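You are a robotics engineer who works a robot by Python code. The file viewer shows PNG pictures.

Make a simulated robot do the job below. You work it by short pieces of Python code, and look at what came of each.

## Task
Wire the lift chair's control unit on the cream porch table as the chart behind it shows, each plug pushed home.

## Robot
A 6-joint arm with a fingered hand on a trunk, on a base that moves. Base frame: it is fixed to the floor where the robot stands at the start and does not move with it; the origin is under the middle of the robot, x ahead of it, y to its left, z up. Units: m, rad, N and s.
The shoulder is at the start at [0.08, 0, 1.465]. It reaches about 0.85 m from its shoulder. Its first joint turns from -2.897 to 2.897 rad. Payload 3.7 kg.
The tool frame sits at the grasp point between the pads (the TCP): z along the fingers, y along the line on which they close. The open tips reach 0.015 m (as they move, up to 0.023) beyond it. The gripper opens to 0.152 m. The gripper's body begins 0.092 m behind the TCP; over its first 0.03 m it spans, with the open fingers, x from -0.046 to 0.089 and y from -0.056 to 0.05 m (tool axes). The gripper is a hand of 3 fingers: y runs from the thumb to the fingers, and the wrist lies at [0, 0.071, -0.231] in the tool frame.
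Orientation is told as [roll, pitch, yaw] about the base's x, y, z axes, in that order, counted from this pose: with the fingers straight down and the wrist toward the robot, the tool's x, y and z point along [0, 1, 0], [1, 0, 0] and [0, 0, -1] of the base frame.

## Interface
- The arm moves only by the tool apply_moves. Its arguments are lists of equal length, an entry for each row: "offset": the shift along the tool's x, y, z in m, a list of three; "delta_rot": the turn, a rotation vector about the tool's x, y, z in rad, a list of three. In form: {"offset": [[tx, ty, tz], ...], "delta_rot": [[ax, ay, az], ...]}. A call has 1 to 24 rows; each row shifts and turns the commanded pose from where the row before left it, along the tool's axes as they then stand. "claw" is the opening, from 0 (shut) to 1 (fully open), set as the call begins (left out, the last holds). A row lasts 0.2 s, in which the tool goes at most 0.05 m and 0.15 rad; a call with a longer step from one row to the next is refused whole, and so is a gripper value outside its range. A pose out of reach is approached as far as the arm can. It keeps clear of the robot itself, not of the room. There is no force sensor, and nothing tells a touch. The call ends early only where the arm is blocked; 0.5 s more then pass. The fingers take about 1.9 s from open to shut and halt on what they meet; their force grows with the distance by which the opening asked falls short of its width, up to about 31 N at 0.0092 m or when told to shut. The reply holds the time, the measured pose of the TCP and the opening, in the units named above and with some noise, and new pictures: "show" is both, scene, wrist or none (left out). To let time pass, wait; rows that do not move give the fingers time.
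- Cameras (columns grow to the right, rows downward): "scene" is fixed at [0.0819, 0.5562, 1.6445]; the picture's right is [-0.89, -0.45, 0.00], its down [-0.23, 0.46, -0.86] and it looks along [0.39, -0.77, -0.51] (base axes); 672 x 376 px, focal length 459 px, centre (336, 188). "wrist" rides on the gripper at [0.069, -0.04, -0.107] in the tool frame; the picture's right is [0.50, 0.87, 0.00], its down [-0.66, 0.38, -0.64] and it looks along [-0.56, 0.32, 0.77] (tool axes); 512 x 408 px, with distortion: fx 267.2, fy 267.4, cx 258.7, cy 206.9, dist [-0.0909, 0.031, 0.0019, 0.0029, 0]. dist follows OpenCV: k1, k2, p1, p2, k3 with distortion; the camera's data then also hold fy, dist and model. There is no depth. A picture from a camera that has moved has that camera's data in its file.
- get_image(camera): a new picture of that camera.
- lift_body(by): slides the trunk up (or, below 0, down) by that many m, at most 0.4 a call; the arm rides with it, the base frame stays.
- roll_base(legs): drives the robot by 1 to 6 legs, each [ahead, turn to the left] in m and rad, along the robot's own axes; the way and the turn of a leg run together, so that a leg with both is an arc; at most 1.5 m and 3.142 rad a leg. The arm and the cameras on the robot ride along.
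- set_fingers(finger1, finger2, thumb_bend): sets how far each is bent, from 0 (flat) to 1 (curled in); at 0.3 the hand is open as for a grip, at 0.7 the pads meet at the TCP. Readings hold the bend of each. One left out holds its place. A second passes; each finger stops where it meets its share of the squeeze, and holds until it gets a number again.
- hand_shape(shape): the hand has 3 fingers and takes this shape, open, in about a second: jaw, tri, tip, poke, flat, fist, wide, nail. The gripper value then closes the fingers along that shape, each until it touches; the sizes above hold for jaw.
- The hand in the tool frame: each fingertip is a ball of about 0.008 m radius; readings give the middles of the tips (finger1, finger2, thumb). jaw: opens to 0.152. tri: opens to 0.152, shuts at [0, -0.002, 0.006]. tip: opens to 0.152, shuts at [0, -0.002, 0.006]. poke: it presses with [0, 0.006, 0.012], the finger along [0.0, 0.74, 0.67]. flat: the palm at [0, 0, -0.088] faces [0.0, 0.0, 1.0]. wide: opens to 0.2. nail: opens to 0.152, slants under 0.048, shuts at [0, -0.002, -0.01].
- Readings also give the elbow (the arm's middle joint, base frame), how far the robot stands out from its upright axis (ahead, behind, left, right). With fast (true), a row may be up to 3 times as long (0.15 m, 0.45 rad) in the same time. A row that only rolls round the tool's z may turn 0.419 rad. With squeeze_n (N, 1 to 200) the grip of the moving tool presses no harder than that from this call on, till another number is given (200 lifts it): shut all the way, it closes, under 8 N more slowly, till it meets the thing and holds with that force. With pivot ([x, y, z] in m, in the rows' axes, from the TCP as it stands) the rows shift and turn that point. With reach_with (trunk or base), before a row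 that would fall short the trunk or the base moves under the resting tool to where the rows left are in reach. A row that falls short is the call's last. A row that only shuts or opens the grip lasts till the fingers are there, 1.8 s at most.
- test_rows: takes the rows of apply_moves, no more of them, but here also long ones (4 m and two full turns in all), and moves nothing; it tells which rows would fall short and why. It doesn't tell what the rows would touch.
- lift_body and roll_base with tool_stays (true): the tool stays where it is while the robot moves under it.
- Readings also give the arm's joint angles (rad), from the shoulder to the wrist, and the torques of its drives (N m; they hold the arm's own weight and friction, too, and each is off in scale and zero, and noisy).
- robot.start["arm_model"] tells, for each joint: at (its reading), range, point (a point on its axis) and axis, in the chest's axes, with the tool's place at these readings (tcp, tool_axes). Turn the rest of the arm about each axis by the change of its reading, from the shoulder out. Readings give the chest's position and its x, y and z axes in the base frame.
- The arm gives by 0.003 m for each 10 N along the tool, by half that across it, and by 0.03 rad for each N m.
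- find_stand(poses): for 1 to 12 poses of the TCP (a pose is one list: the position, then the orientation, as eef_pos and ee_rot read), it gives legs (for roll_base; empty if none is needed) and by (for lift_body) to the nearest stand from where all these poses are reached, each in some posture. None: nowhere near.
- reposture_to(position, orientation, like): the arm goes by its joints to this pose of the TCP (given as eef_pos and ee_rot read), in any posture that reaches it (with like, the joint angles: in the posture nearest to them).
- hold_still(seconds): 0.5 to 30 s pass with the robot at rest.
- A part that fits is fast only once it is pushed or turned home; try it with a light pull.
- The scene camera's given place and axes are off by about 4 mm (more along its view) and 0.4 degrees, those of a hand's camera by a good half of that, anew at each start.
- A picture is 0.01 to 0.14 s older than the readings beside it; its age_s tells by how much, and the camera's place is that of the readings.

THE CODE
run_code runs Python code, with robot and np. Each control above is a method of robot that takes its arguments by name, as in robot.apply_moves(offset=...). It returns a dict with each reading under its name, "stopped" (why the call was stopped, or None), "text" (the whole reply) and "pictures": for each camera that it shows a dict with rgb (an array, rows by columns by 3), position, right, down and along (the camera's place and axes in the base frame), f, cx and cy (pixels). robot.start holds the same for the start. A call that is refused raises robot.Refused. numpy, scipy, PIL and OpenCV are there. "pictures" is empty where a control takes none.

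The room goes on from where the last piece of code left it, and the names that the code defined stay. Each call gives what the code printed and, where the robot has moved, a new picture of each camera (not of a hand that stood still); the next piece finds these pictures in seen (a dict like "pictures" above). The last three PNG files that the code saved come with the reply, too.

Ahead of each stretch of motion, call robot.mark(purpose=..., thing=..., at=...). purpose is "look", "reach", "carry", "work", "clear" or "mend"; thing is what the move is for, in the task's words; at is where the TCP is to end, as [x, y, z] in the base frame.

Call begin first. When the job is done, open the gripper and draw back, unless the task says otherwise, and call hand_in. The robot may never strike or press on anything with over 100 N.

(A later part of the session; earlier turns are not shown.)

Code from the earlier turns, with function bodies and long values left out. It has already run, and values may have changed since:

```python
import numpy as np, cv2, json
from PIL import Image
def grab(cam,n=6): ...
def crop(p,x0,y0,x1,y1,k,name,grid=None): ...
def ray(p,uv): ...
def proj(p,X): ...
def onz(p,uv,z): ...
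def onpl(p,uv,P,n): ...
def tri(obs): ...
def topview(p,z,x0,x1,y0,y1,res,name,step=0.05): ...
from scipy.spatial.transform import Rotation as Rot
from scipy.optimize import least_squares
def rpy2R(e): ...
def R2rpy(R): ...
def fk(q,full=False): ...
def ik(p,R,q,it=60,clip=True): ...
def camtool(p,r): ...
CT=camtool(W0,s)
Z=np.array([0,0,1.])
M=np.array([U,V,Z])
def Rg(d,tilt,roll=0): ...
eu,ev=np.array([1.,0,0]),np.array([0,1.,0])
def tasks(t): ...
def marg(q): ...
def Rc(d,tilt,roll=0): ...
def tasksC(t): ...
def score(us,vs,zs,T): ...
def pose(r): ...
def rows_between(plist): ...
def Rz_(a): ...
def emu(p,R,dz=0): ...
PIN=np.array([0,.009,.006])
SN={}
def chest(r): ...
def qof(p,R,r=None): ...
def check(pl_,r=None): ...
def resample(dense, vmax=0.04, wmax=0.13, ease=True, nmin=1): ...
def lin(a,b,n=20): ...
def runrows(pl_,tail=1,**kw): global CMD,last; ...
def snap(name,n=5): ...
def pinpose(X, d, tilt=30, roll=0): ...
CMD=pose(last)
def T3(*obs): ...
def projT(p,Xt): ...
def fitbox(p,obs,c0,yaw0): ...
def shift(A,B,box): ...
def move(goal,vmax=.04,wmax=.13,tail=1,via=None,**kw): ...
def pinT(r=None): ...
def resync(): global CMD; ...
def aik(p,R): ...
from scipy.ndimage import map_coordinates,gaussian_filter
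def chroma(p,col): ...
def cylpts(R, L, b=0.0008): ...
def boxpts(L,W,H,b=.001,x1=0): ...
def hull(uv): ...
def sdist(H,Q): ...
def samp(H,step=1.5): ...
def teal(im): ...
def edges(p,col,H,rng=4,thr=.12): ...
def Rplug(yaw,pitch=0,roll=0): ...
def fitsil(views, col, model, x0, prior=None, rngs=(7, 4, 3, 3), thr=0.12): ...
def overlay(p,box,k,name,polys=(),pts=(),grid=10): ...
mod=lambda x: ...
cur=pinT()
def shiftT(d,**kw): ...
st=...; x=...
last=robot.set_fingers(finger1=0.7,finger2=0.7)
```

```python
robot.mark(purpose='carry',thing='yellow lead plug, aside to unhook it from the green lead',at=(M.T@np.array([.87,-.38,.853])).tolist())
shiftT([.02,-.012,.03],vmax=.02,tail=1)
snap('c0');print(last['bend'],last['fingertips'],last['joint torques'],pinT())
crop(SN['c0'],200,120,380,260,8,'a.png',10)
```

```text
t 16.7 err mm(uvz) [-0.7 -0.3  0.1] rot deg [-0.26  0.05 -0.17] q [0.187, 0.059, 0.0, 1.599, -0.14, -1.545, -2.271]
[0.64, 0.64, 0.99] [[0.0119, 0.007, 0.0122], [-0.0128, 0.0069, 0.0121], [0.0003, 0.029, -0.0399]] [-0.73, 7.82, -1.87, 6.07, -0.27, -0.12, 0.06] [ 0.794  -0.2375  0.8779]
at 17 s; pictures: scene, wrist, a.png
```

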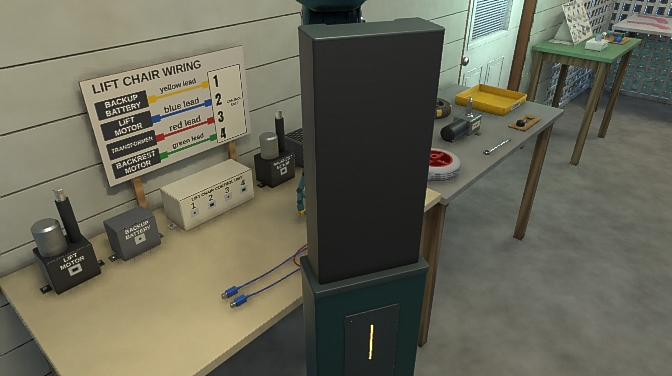

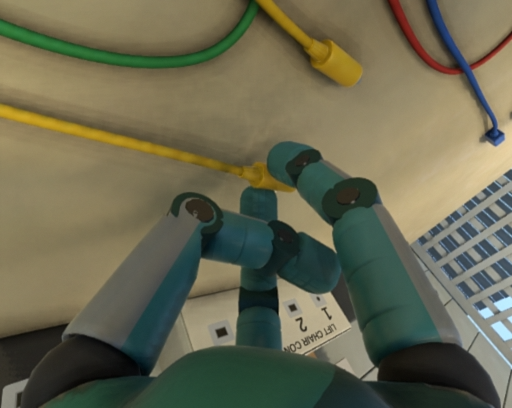

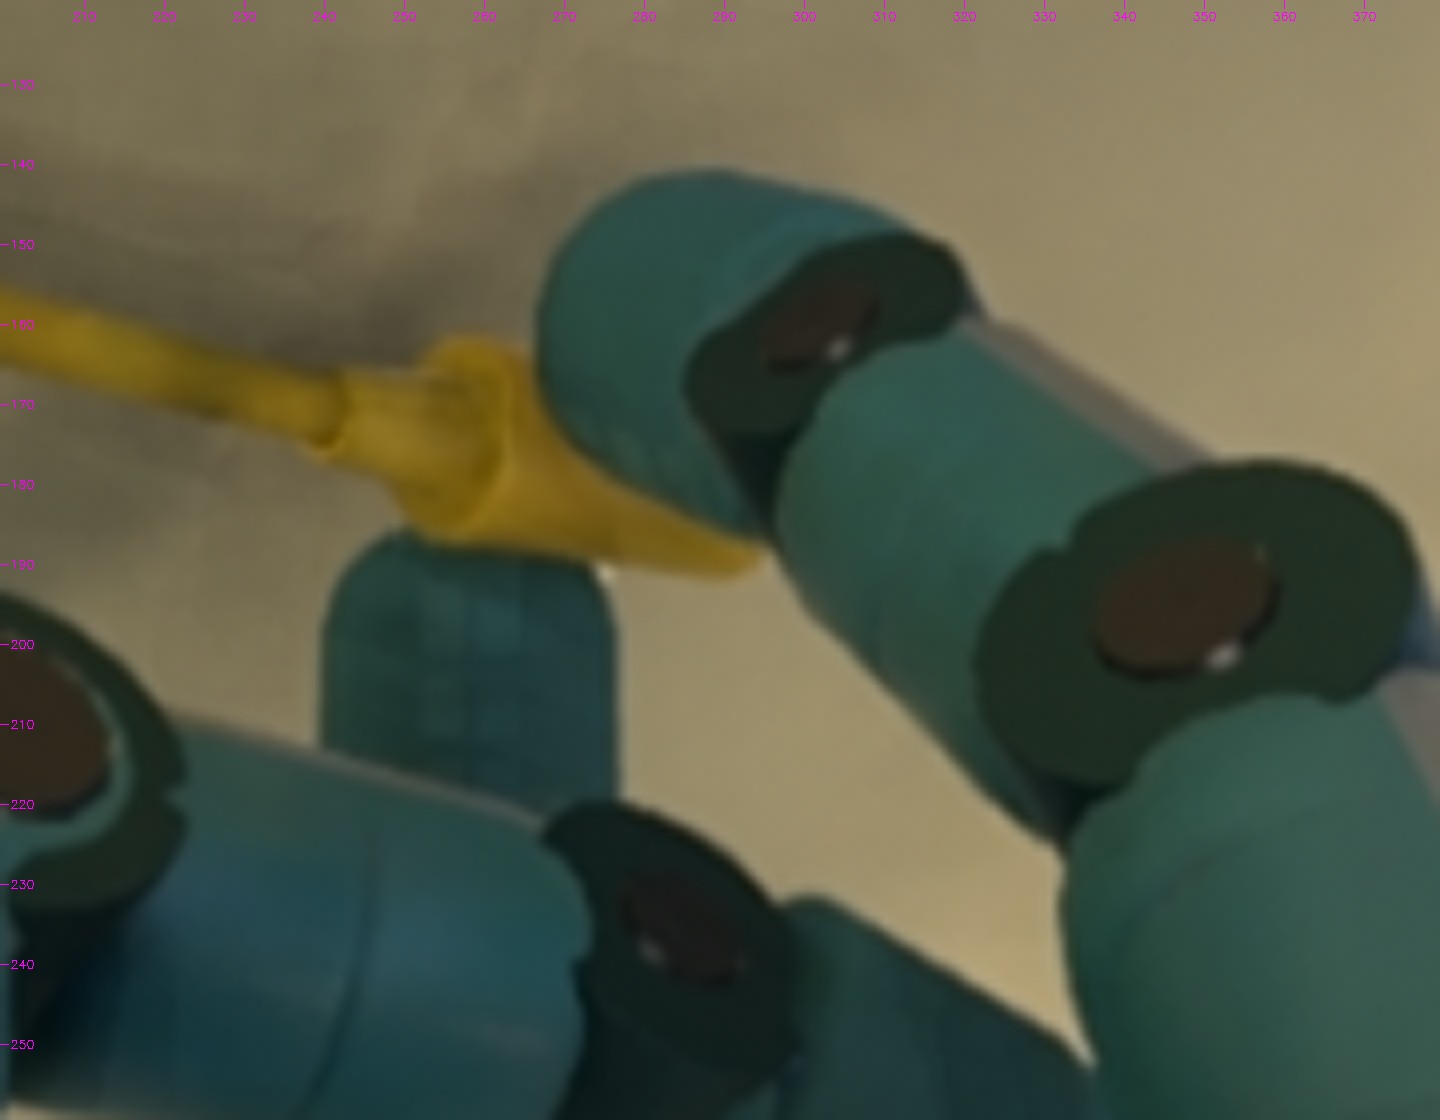

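```python
cs=[camtool(SN[n],SN[n]['r']) for n in('a0','a1','b0','b1','b2','b3','c0')]+[CT]
print(np.array([c['position'] for c in cs]))
CP=np.mean([c['position'] for c in cs],0);CRm=Rot.from_matrix([np.array([c['right'],c['down'],c['along']]).T for c in cs]).mean().as_matrix();print(CP,CRm.T)
CP=np.array([.0693,-.04,-.1067])
def incam(p):
    c=dict(p);c['position']=CP;c['right'],c['down'],c['along']=CRm.T;return c
def GF(tilt=30): return Rc(eu,tilt)   # tool axes in the plug-level frame (fwd,left,up)
def inhand(p,col,pts,x0,tilt=30,prior=None,thr=.12,rngs=(7,4,3,3)):
    G=GF(tilt);c=incam(p)
    m=lambda x:(pts@Rplug(x[3],x[4],x[5] if len(x)>5 else 0).T+x[:3])@G
    x,st,Es=fitsil([c],col,m,x0,prior,rngs,thr);return x,st,Es,hull(proj(c,m(x)))
RND=cylpts(.0067,.0288)
for n in('b2','b3','c0'):
    tips=np.array(SN[n]['r']['fingertips'])[:2]@GF().T
    x,st,Es,H=inhand(SN[n],'y',RND,[.032,0,-.006,0,0]);print(n,x[:3]*1e3,np.degrees(x[3:]),st,tips*1e3)
overlay(SN['c0'],(225,145,315,205),14,'a.png',[H],Es[0])
```

```text
[[ 0.0688 -0.0412 -0.1077]
 [ 0.0697 -0.0397 -0.1069]
 [ 0.0691 -0.0398 -0.1053]
 [ 0.0698 -0.0404 -0.1062]
 [ 0.0698 -0.0405 -0.1067]
 [ 0.069  -0.0385 -0.1084]
 [ 0.0704 -0.0419 -0.1069]
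 [ 0.0685 -0.0416 -0.1048]]
[ 0.0694 -0.0405 -0.1066] [[ 0.4995  0.8663 -0.0007]
 [-0.6634  0.382  -0.6434]
 [-0.5571  0.3218  0.7656]]
b2 [33.6039  2.3335 -4.084 ] [-1.1686  1.7333] [(76, 0.13)] [[ 15.0779  23.1      1.0842]
 [ 14.9378 -23.2      1.9271]]
b3 [29.2271  2.3987 -7.9481] [-3.2813 -3.1907] [(53, 0.21)] [[ 12.838   14.5     -5.6361]
 [ 12.888  -14.      -5.7227]]
c0 [26.5892  4.23   -7.337 ] [-3.6157 -2.2319] [(34, 0.16)] [[ 12.1622  11.9     -7.0655]
 [ 12.0256 -12.8     -7.0289]]
at 17 s; pictures: a.png
```

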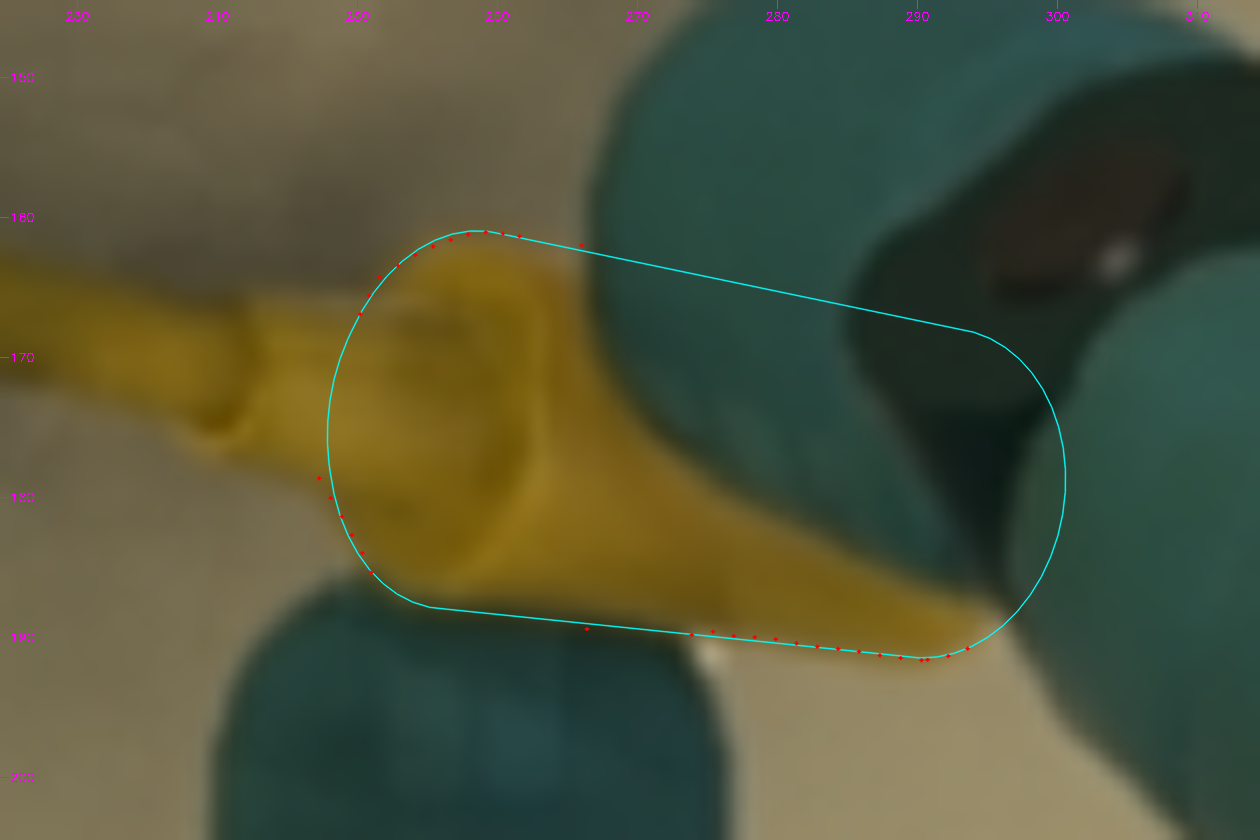

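```python
def iscol(c,col):
    R_,G_,B_=c+3
    return {'y':(R_>1.05*G_)and(B_<.45*R_),'r':R_>1.7*G_,'g':(G_>1.35*R_)and(G_>1.35*B_),'b':(B_>1.3*G_)and(B_>1.6*R_)}[col]
def edges(p,col,H,rng=4,thr=None):
    Q,N=samp(H,1.2);t=np.arange(-rng-3,rng+3.01,.25);out=[];im=p['rgb'].astype(float)
    behind=p.get('behind',lambda e:False)
    for q,n in zip(Q,N):
        X=q+t[:,None]*n
        if X.min()<1 or X[:,0].max()>im.shape[1]-2 or X[:,1].max()>im.shape[0]-2: continue
        v=np.stack([map_coordinates(im[...,c],[X[:,1],X[:,0]],order=1) for c in range(3)],1)
        m=np.array([iscol(c,col) for c in v])
        ks=[k for k in range(10,len(t)-11) if m[k] and not m[k+1:k+11].any() and m[k-10:k].all()]
        if not ks: continue
        k=min(ks,key=lambda k:abs(t[k]))
        for it in range(2):
            k=int(np.clip(round(k),9,len(t)-10))
            ci,co=v[k-9:k-6].mean(0),v[k+7:k+10].mean(0);dv=ci-co
            a=(v[k-7:k+8]-co)@dv/(dv@dv+1e-9)
            j=np.where(a<.5)[0]
            if not len(j) or j[0]==0: k=None;break
            j=j[0];k=k-7+j-1+(a[j-1]-.5)/(a[j-1]-a[j])
        if k is None or np.linalg.norm(dv)<25: continue
        e=q+n*(t[0]+.25*k)
        fing=co[1]>co[0]+3 and col!='g' or (col=='g' and co[1]>co[0]+3 and co[2]>.75*co[1])
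        if (fing or co.sum()<95) and not behind(e): continue
        out.append(e)
    return np.array(out).reshape(-1,2)
for nm,x0 in(('y1',[.769,-.208,.847,1.55,.0067,.028]),('y2',[.729,-.208,.847,1.55,.0067,.028])):
    for vs in(['a0','a1'],['a0','a1','b0','b1','b2']):
        x,st,Es=fitsil([SN[v] for v in vs],'y',mod,x0,rngs=(5,3,3));print(nm,vs,x,st)
    for n in('a0','a1','b0','b1','b2'):
        x,st,Es=fitsil([SN[n]],'y',lambda x:mod(np.r_[x[:2],.8465,x[2:]]),np.r_[x0[:2],x0[3:]],rngs=(5,3,3));print('  ',n,x,st)
RND=cylpts(.0065,.028)
for n in('b2','b3','c0'):
    SN[n]['behind']=lambda e:e[0]<277 and e[1]>184
    x,st,Es,H=inhand(SN[n],'y',RND,[.032,0,-.008,0,0]);print(n,x[:3]*1e3,np.degrees(x[3:]),st)
overlay(SN['c0'],(225,145,315,205),14,'a.png',[H],Es[0])
```

```text
y1 ['a0', 'a1'] [ 0.7691 -0.2075  0.8487  1.5227  0.0064  0.0288] [(51, 0.21), (81, 0.1)]
y1 ['a0', 'a1', 'b0', 'b1', 'b2'] [ 0.771  -0.2048  0.8443  1.531   0.0068  0.029 ] [(52, 0.83), (81, 0.26), (97, 0.24), (88, 0.31), (89, 0.41)]
   a0 [ 0.7712 -0.2053  1.5218  0.0062  0.0303] [(52, 0.08)]
   a1 [ 0.7701 -0.206   1.5237  0.0065  0.029 ] [(81, 0.09)]
   b0 [ 0.7698 -0.2071  1.5272  0.0066  0.0288] [(96, 0.11)]
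   b1 [ 0.7685 -0.2087  1.5519  0.0068  0.0275] [(89, 0.09)]
   b2 [ 0.7687 -0.208   1.5477  0.0068  0.0277] [(88, 0.1)]
y2 ['a0', 'a1'] [ 0.7295 -0.2054  0.8481  1.5399  0.0065  0.0287] [(58, 0.3), (87, 0.14)]
y2 ['a0', 'a1', 'b0', 'b1', 'b2'] [ 0.73   -0.2048  0.8459  1.5358  0.0068  0.0285] [(58, 0.62), (89, 0.32), (108, 0.48), (85, 0.4), (72, 0.61)]
   a0 [ 0.7308 -0.2036  1.5305  0.0062  0.0302] [(58, 0.09)]
   a1 [ 0.7298 -0.2042  1.5416  0.0067  0.0288] [(87, 0.08)]
   b0 [ 0.7299 -0.2057  1.5449  0.0067  0.0284] [(108, 0.11)]
   b1 [ 0.7296 -0.2063  1.5351  0.0067  0.0282] [(86, 0.17)]
   b2 [ 0.7298 -0.2054  1.5306  0.007   0.028 ] [(72, 0.15)]
b2 [26.508   6.1285 -0.1806] [-3.8557 -2.5208] [(89, 0.11)]
b3 [26.1524  4.2164 -5.6737] [-4.0142 -2.9823] [(62, 0.11)]
c0 [29.019   2.1558 -8.8228] [-0.9996  3.3451] [(61, 0.18)]
at 17 s; pictures: a.png
```

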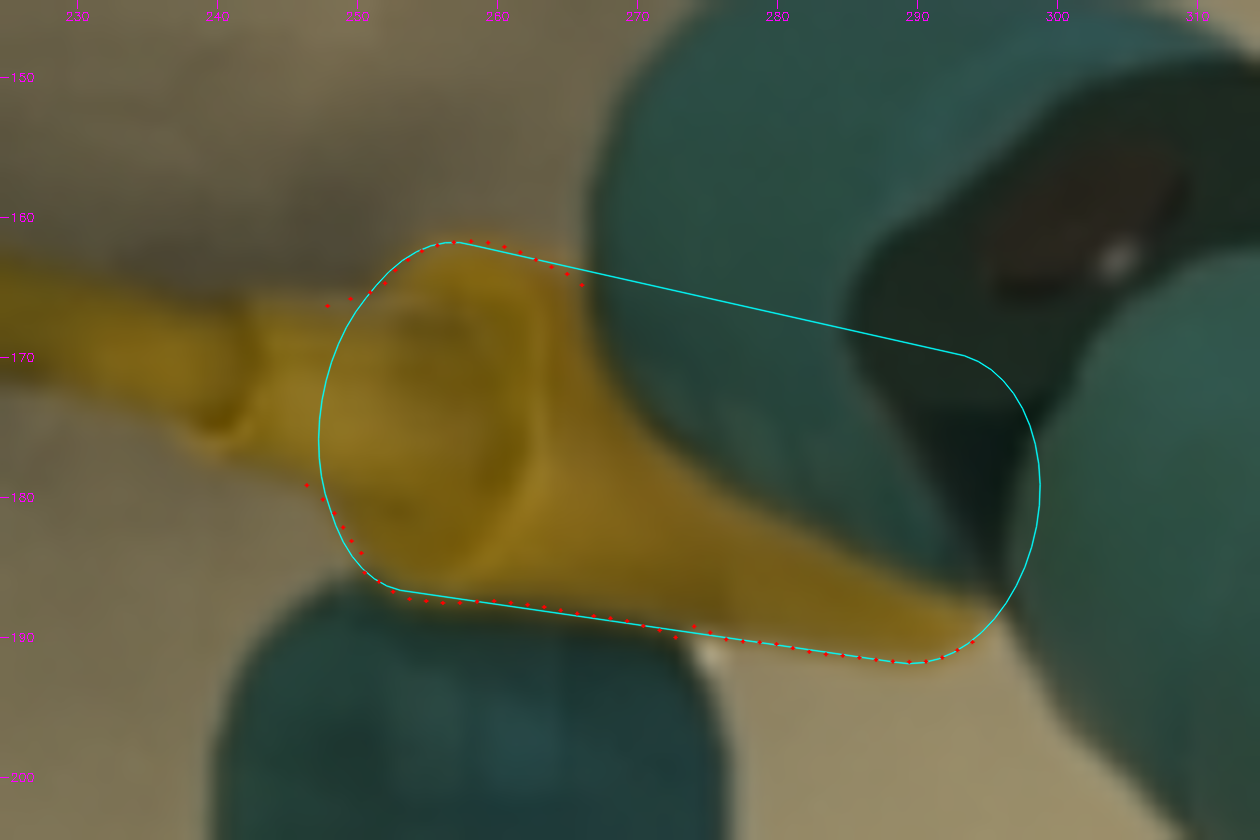

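```python
def spline(keys,n=60):
    # keys: list of (pinch point in table frame, yaw deg of plug, tilt)
    from scipy.interpolate import CubicSpline,PchipInterpolator
    K=np.array([np.r_[k[0],k[1],k[2]] for k in keys],float)
    s_=np.r_[0,np.cumsum(np.linalg.norm(np.diff(K*[1,1,1,.003,.003],axis=0),axis=1))]
    cs=PchipInterpolator(s_,K);out=[]
    for k in cs(np.linspace(0,s_[-1],n)):
        a=np.radians(k[3]);out.append(pinpose(k[:3],[np.cos(a),np.sin(a),0],k[4]))
    return out
def curkey():
    p,R=CMD;X=M@(p+R@PIN);Rt=M@R;d=np.cross(Rt[:,0],Z)
    return X,np.degrees(np.arctan2(d[1],d[0])),np.degrees(np.arcsin(Rt[2,1]))
def path(keys,vmax=.04,wmax=.13,tail=1,dry=False,**kw):
    dense=spline([curkey()]+keys)
    # blend out a small roll of the commanded pose
    rv=Rot.from_matrix(dense[0][1].T@CMD[1]).as_rotvec();dp=CMD[0]-dense[0][0];n=len(dense)-1
    dense=[(p+dp*(1-i/n),R@Rot.from_rotvec(rv*(1-i/n)).as_matrix()) for i,(p,R) in enumerate(dense)]
    m,qs=check(dense[::3]+[dense[-1]])
    pl_=resample(dense,vmax,wmax)
    if dry or m<.03:
        print('margin',m,'rows',len(pl_)-1,None if qs is None else (qs.min(0),qs.max(0)));return
    return runrows(pl_,tail=tail,**kw)
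print(curkey())
path([([.85,-.30,.888],45,30),([.878,-.375,.872],0,30)],.03)
snap('c1');print(last['fingertips'],pinT())
path([([.880,-.380,.856],0,30)],.01)
snap('c2');print(last['fingertips'],pinT(),last['joint torques'])
for n in('c0','c1','c2'):
    SN[n]['behind']=lambda e:e[0]<277 and e[1]>184
    x,st,Es,H=inhand(SN[n],'y',cylpts(.0068,.028),[.032,0,-.011,0,0],prior=lambda x:np.array([(x[1]-x[3]*.02+.0004)*1e4,x[3]*30]));print(n,x[:3]*1e3,np.degrees(x[3:]),st)
crop(SN['c1'],0,0,512,408,3,'a.png',20)
overlay(SN['c2'],(225,145,315,205),12,'b.png',[H],Es[0])
```

```text
(array([ 0.7947, -0.2372,  0.8778]), np.float64(90.00000000000001), np.float64(29.999999999999996))
t 19.8 err mm(uvz) [-0.8 -1.8 -0.7] rot deg [-0.2   0.15  0.13] q [0.309, 0.262, 0.0, 1.307, -0.131, -1.686, -0.826]
[[0.0119, 0.007, 0.0122], [-0.0128, 0.0069, 0.0121], [0.0003, 0.029, -0.0399]] [ 0.8772 -0.3768  0.8713]
t 20.9 err mm(uvz) [-1.8 -2.1  0.6] rot deg [-0.3   0.03  0.13] q [0.316, 0.284, 0.0, 1.211, -0.131, -1.611, -0.826]
[[0.0119, 0.007, 0.0122], [-0.0128, 0.0069, 0.0121], [0.0003, 0.029, -0.0399]] [ 0.8782 -0.3821  0.8566] [-0.8, 9.15, -1.92, 5.38, -0.43, -0.16, 0.05]
c0 [ 33.059   -0.2299 -11.7487] [0.4837 5.3236] [(62, 0.17)]
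c1 [ 33.326   -0.1438 -12.3269] [0.7248 3.3728] [(58, 0.2)]
c2 [ 32.8871  -0.3141 -13.3863] [ 0.2443 -0.3759] [(39, 0.13)]
at 21 s; pictures: scene, wrist, a.png, b.png
```

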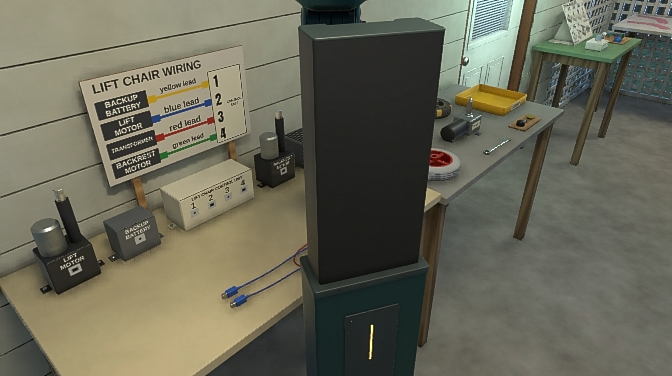

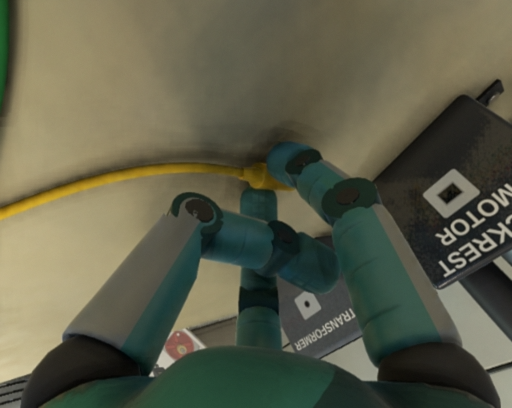

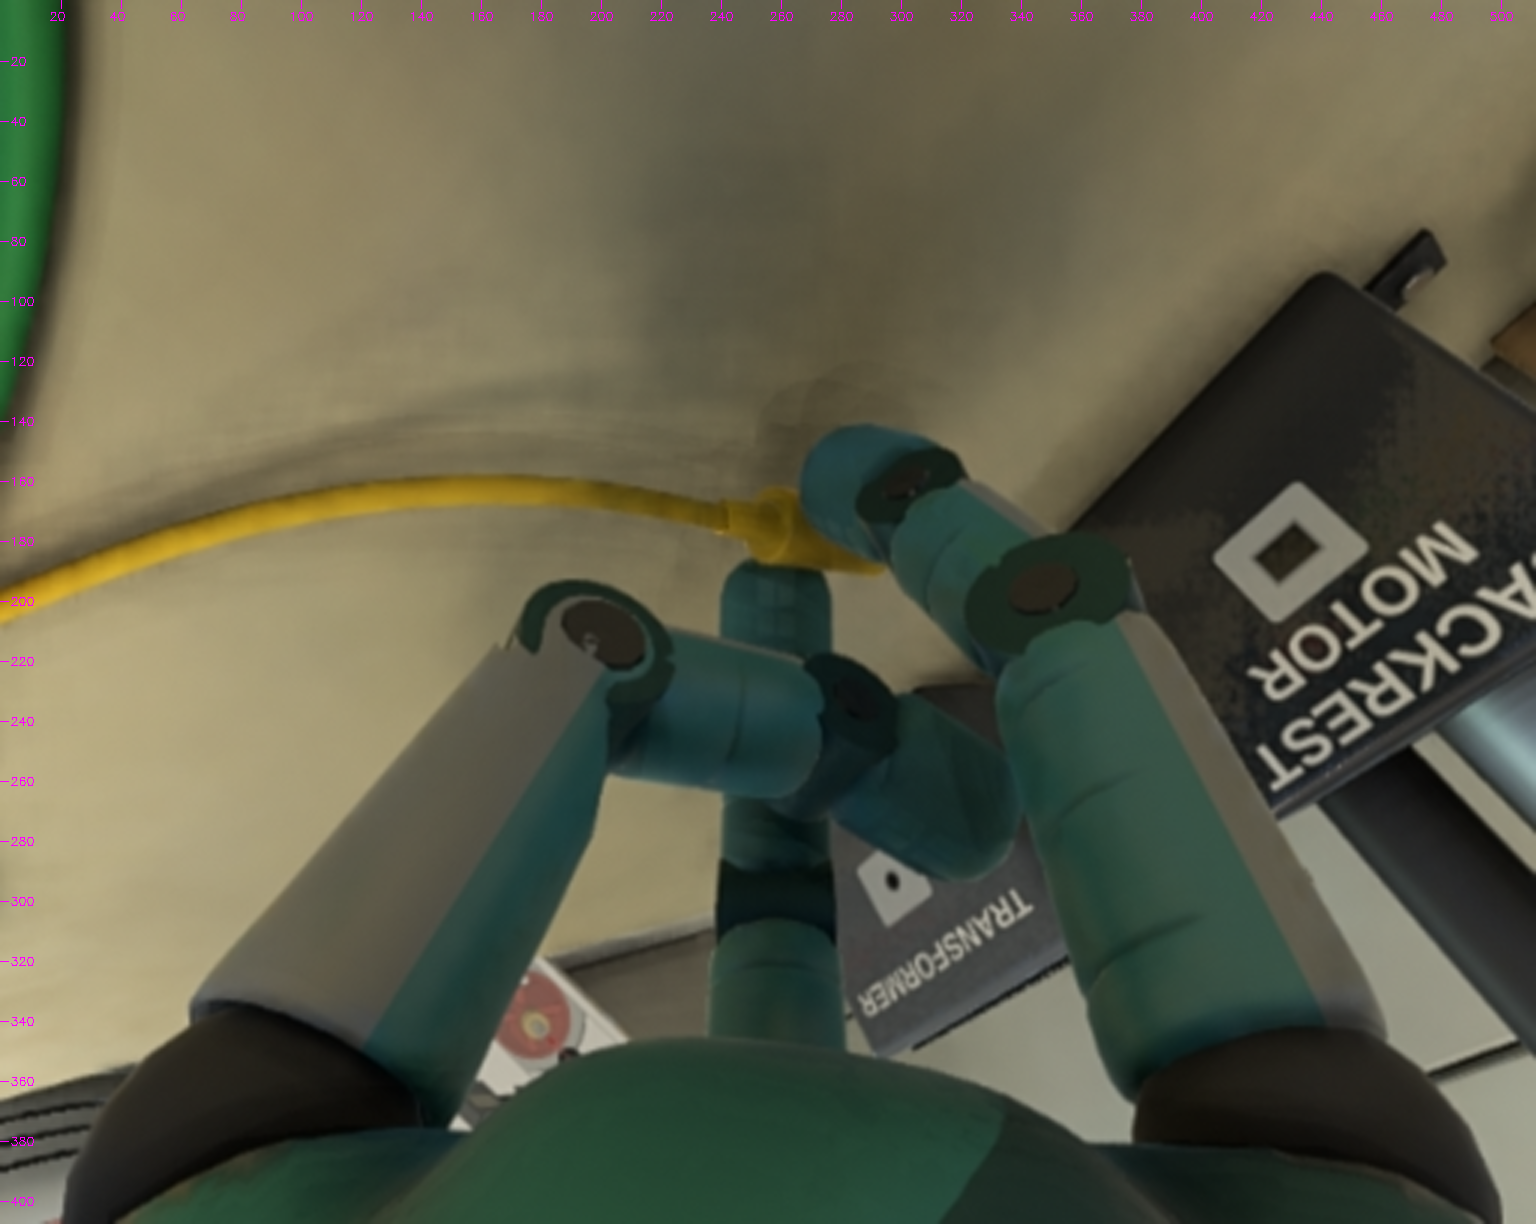

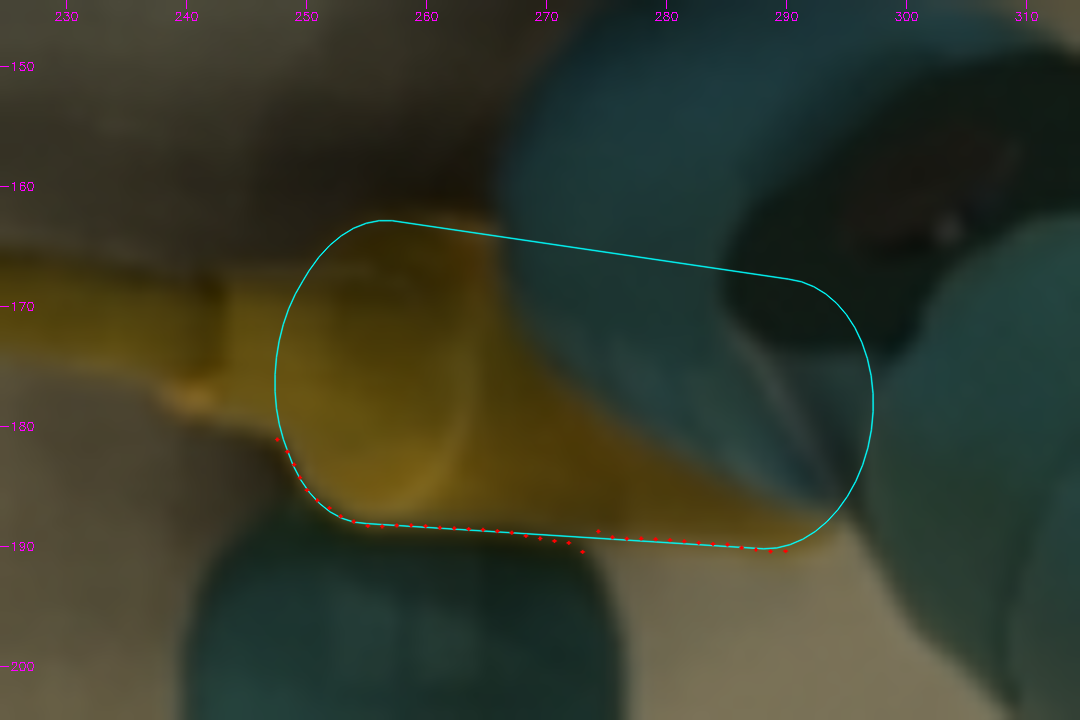

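```python
def norm(im):
    a=im.astype(float);return np.clip(255*(a/np.percentile(a,99.5))**.8,0,255).astype(np.uint8)
ims=[]
for n in('b3','c0','c1','c2'):
    c=cv2.resize(norm(SN[n]['rgb'][155:200,230:305]),None,fx=10,fy=10,interpolation=cv2.INTER_CUBIC)
    for x in range(0,750,100): cv2.line(c,(x,0),(x,450),(255,0,255),1)
    for y in range(0,450,100): cv2.line(c,(0,y),(750,y),(255,0,255),1)
    ims.append(c)
Image.fromarray(np.vstack([np.hstack(ims[:2]),np.hstack(ims[2:])])).save('a.png')
```

```text
at 21 s; pictures: a.png
```

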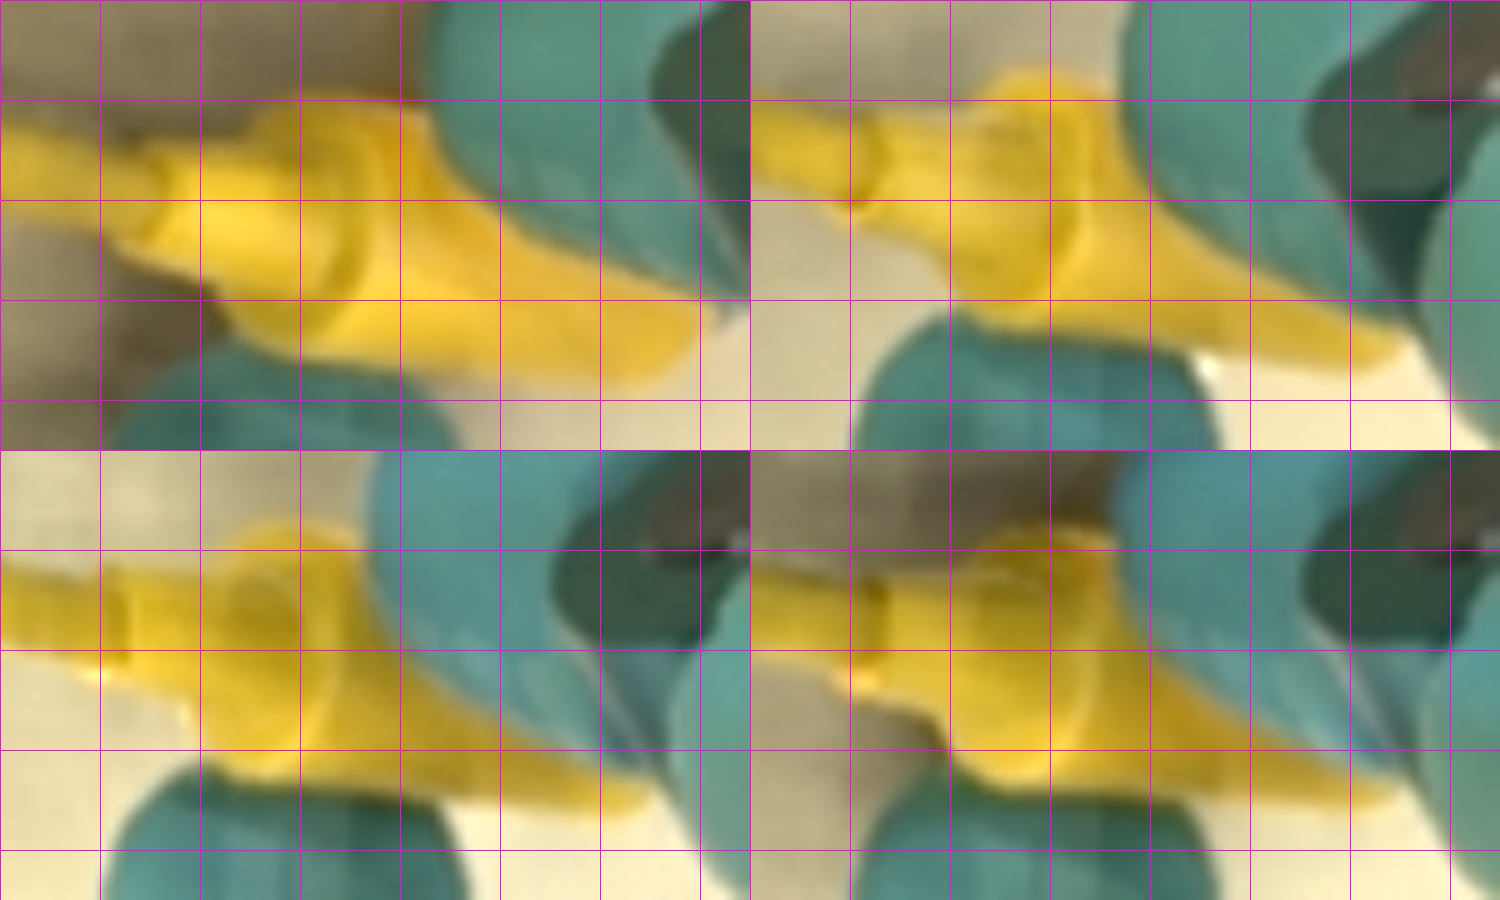

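```python
robot.mark(purpose='clear',thing='yellow lead plug',at=CMD[0].tolist())
last=robot.set_fingers(finger1=0.6,finger2=0.6);print(last['bend'],last['fingertips'])
snap('c3')
g=pinpose([.747,-.50,.895],-ev)
robot.mark(purpose='reach',thing='green lead plug',at=g[0].tolist())
path([([.874,-.385,.885],-3,30),([.81,-.455,.915],-50,30),([.747,-.497,.895],-90,30)],.035,tail=2)
snap('d0');print(pinT())
crop(SN['c3'],0,0,512,408,2,'b.png',20)
crop(SN['d0'],0,0,512,408,3,'a.png',20)
```

```text
[0.6, 0.6, 1.0] [[0.024, 0.0139, 0.0065], [-0.0237, 0.0134, 0.0072], [0.0003, 0.029, -0.0399]]
t 25.8 err mm(uvz) [-1.  -1.3  1. ] rot deg [-0.25  0.1  -0.05] q [0.532, 0.271, 0.0, 1.382, 0.087, -1.799, 0.545]
[ 0.746  -0.4983  0.8961]
at 26 s; pictures: scene, wrist, b.png, a.png
```

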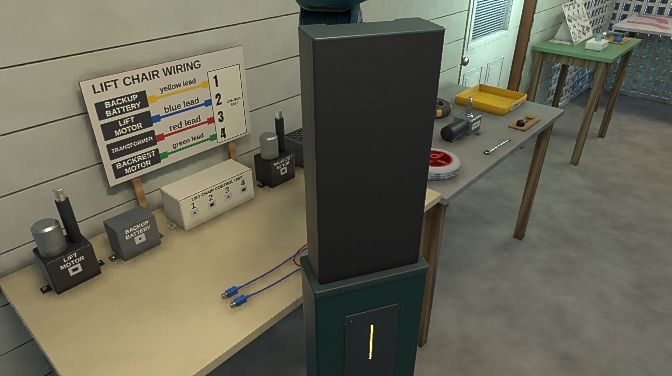

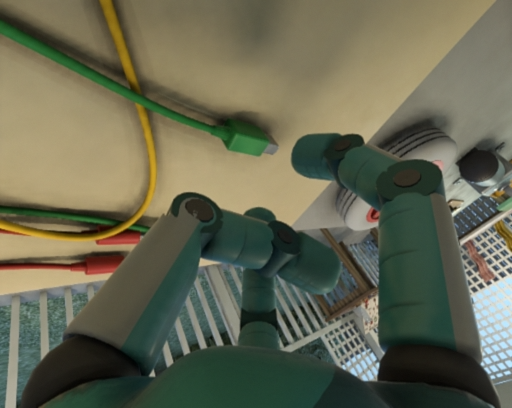

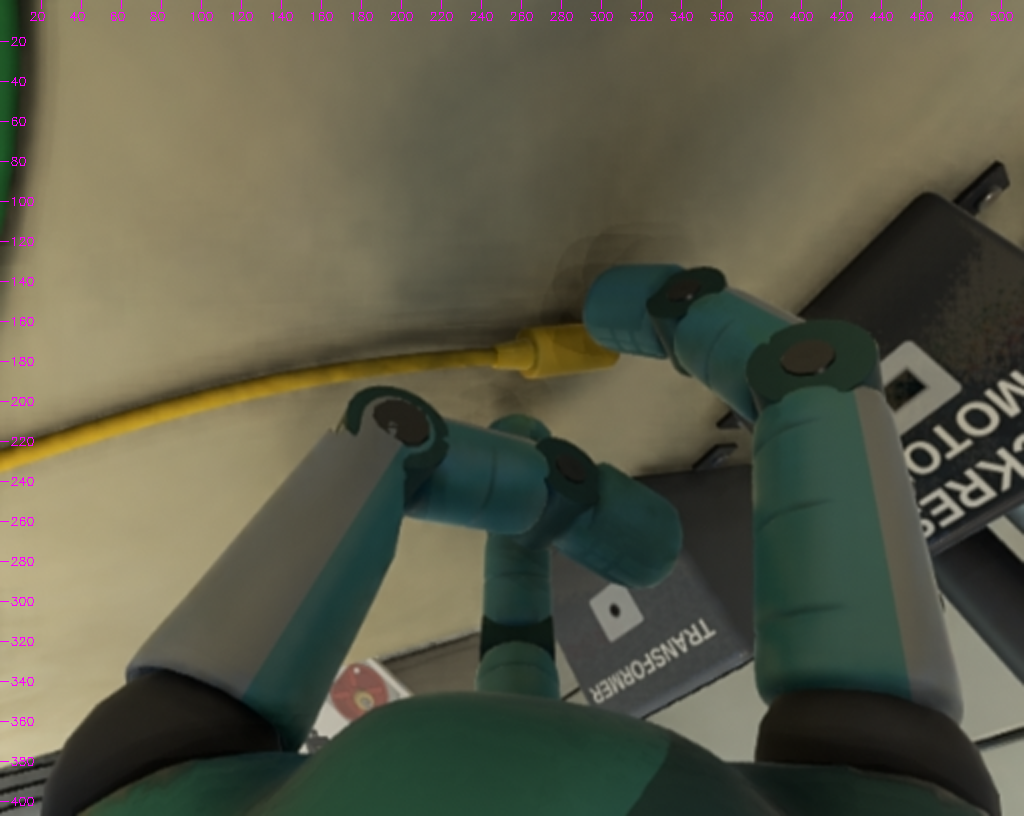

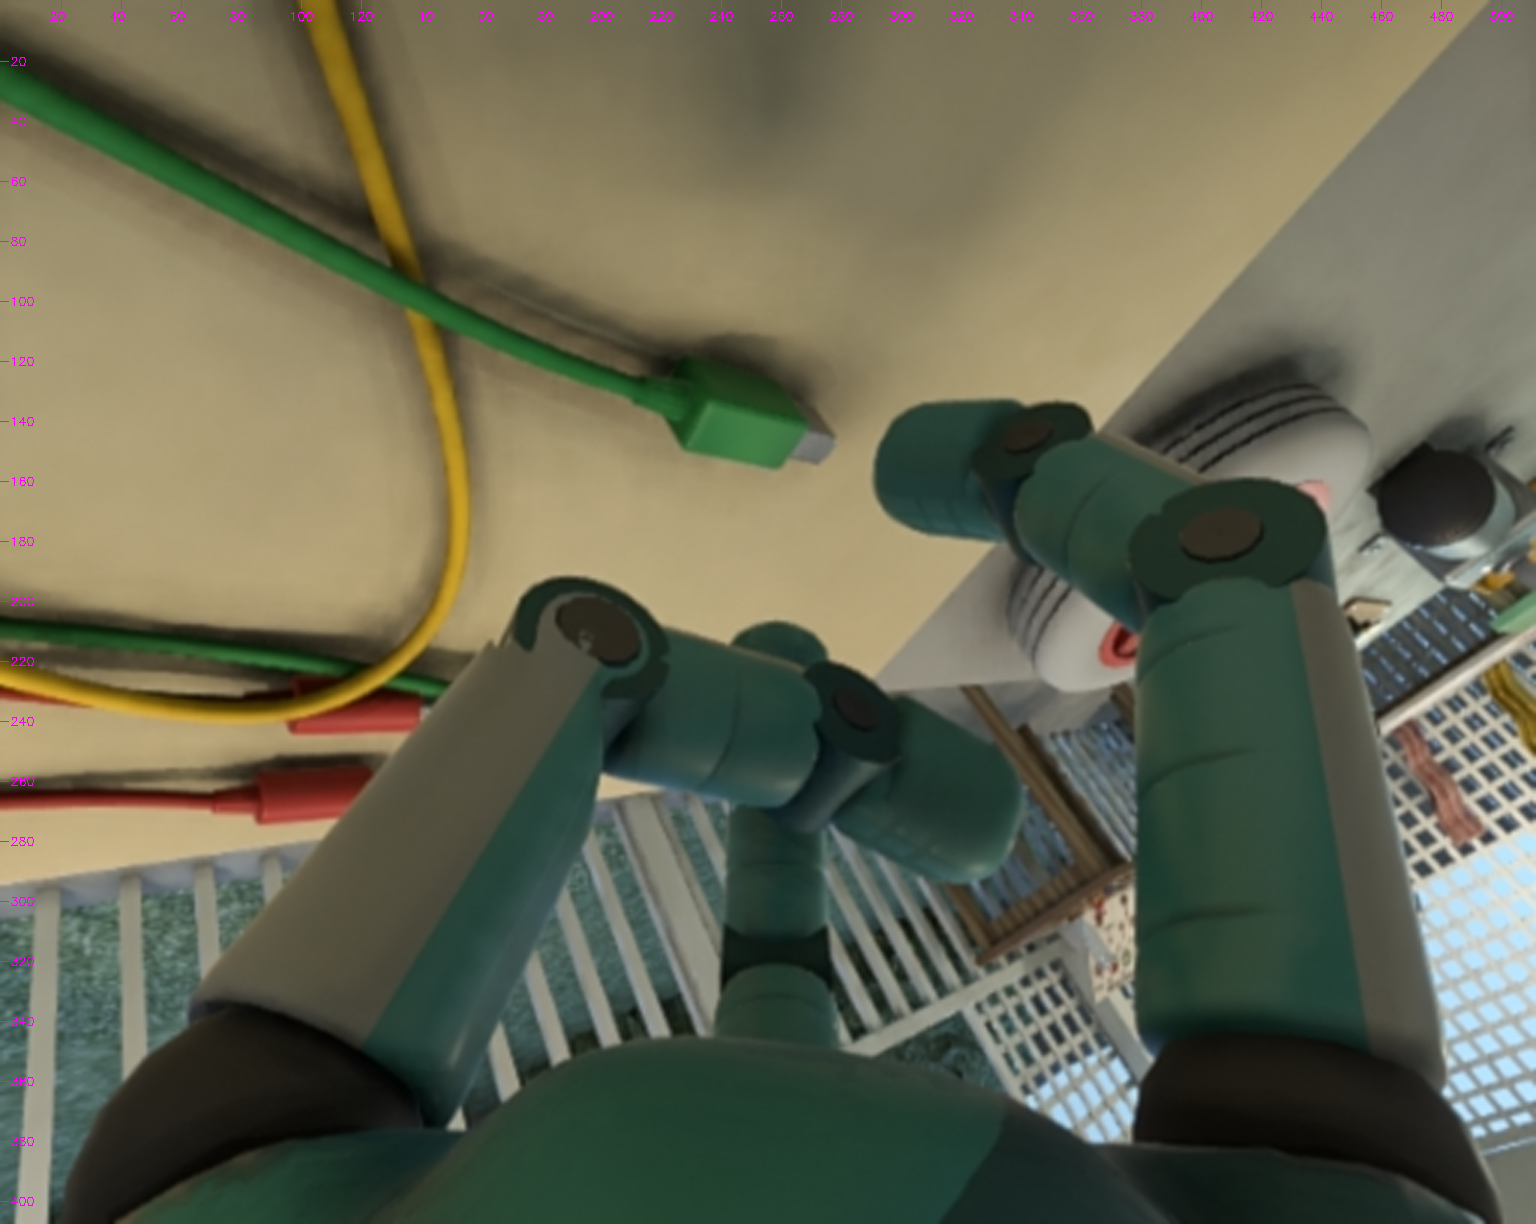

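```python
def topT(p,z,u0,u1,v0,v1,res,name=None,step=.05):
    q=dict(p);q['position']=M@p['position']
    for k in('right','down','along'):q[k]=M@p[k]
    im=topview(q,z,u0,u1,v0,v1,res,None,step)
    xs=np.arange(u1,u0,-res);ys=np.arange(v1,v0,-res);Y,X=np.meshgrid(ys,xs)
    Q=np.stack([X,Y,np.full(X.shape,z)],-1)-q['position'];a=Q@q['along']
    im[(a<=0)|(np.hypot(Q@q['right'],Q@q['down'])>1.45*a)]=0
    if name: Image.fromarray(im).save(name)
    return im
A_=topT(SN['d0'],.843,.55,.92,-.62,-.2,.0006);B_=topT(SN['a0'],.843,.55,.92,-.62,-.2,.0006)
Image.fromarray(np.hstack([B_,A_])).save('a.png')
crop(SN['d0'],200,105,290,170,15,'b.png',5)
```

```text
at 26 s; pictures: a.png, b.png
```

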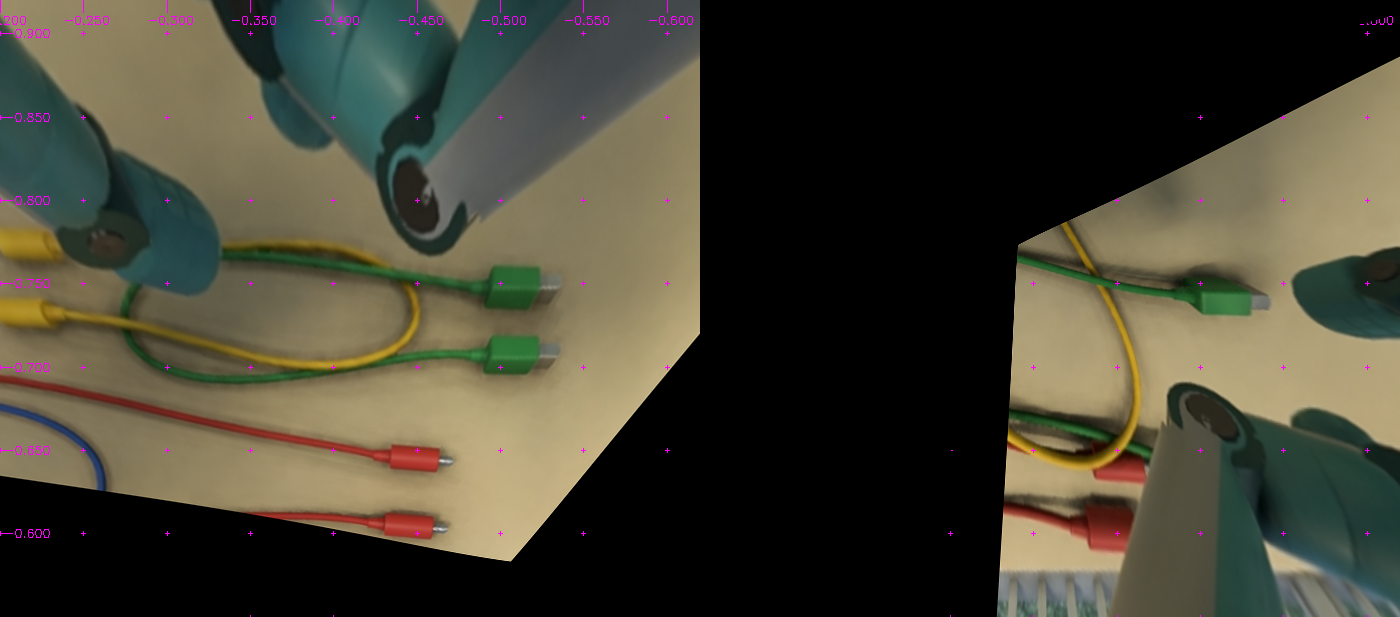

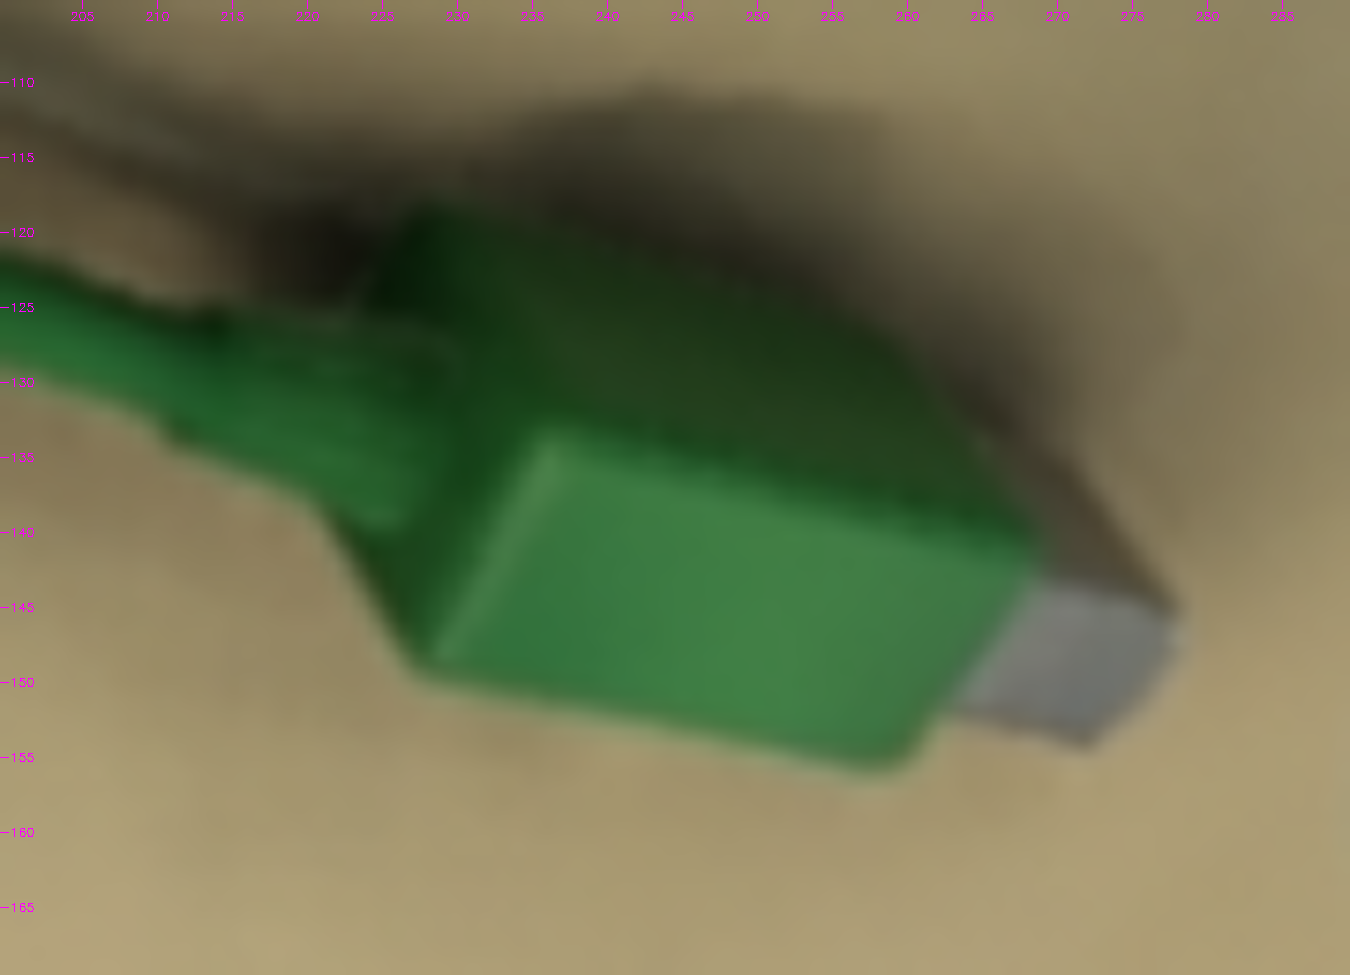

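```python
ZT=0.840
def fitcorn(p,obs,x0,dims=None,zt=None):
    # upright or flat plug on the table; x: body centre u,v,yaw,(L,W,H,l,w,h)
    zt=zt or ZT
    def f(x):
        u,v,yaw=x[:3];L,W,H,l,w,h=dims if dims is not None else x[3:]
        d=np.array([np.cos(yaw),np.sin(yaw),0]);lf=np.cross(Z,d);c=np.array([u,v,zt+H/2]);res=[]
        for (kind,a,b,cc),uv in obs:
            X=c+d*a*L/2+lf*b*W/2+Z*cc*H/2 if kind=='b' else c+d*(L/2+l)+lf*b*w/2+Z*cc*h/2
            res+=list(projT(p,X)[0]-uv)
        return np.array(res)
    o=least_squares(f,x0);return o.x,np.abs(o.fun).max()
obs=[(('b',-1,1,1),(236,133.3)),(('b',1,1,1),(268.8,141)),(('b',1,-1,1),(259.3,156.3)),(('b',-1,-1,1),(227.8,149.7)),(('b',-1,1,-1),(228,117.5)),(('b',1,1,-1),(259.5,127)),(('n',1,1,1),(278.5,145)),(('n',1,-1,1),(272.5,154.5)),(('n',1,1,-1),(271,135))]
xg,e=fitcorn(SN['d0'],obs,[.745,-.507,-1.57,.026,.012,.016,.012,.007,.012]);print(xg,np.degrees(xg[2]),e)
o0=[(('b',1,-1,-1),(115.3,188.7)),(('b',-1,-1,-1),(141.3,180.6)),(('b',1,-1,1),(114,200)),(('b',-1,-1,1),(141.7,191)),(('b',1,1,1),(121,208.2)),(('b',-1,1,1),(147,199.7)),(('n',1,-1,-1),(104.7,195.3)),(('n',1,-1,1),(103.5,204)),(('n',1,1,1),(107.5,209))]
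print(fitcorn(SN['a0'],o0,xg))
for uv in [(89,257),(86,273),(71,266)]: print(M@onz(SN['d0'],uv,.8465))
```

```text
[ 0.7455 -0.5048 -1.5871  0.026   0.0125  0.015   0.0118  0.0081  0.0114] -90.93597104244829 1.0642240485634602
(array([ 0.7431, -0.5044, -1.59  ,  0.0268,  0.0125,  0.0161,  0.012 ,  0.0074,  0.0125]), np.float64(0.5567997183352986))
[ 0.6222 -0.4326  0.8465]
[ 0.5992 -0.4328  0.8465]
[ 0.6122 -0.4216  0.8465]
at 26 s; pictures: none, as the robot has not moved
```

```python
def gotoPin(X,vmax=.02,tail=1,via=()):
    # straight shift, aimed by the present reading
    cur=pinT();vv=[(CMD[0]+M.T@(np.array(w)-cur),CMD[1]) for w in via]
    return move((CMD[0]+M.T@(np.array(X)-cur),CMD[1]),vmax=vmax,tail=tail,via=vv)
gotoPin([.7508,-.502,.8505],.018,tail=2)
snap('d1');print(pinT(),last['joint torques'],last['fingertips'])
def boxwire(x,dims,zt=None):
    u,v,yaw=x[:3];L,W,H=dims[:3];c=np.array([u,v,(zt or ZT)+H/2])
    return (boxpts(L,W,H,x1=L/2)@Rplug(yaw).T+c)@M
overlay(SN['d1'],(200,120,360,240),8,'a.png',[hull(proj(SN['d1'],boxwire(xg,[.0263,.0125,.016])))])
```

```text
t 27.1 err mm(uvz) [-0.  -0.9 -0.6] rot deg [-0.25  0.1  -0.05] q [0.524, 0.314, 0.0, 1.14, 0.086, -1.602, 0.534]
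[ 0.7518 -0.5017  0.8489] [-0.37, 10.24, -1.96, 6.45, -0.22, -0.13, -0.01] [[0.024, 0.0146, 0.0064], [-0.0233, 0.0137, 0.0059], [0.0003, 0.029, -0.0399]]
at 27 s; pictures: scene, wrist, a.png
```

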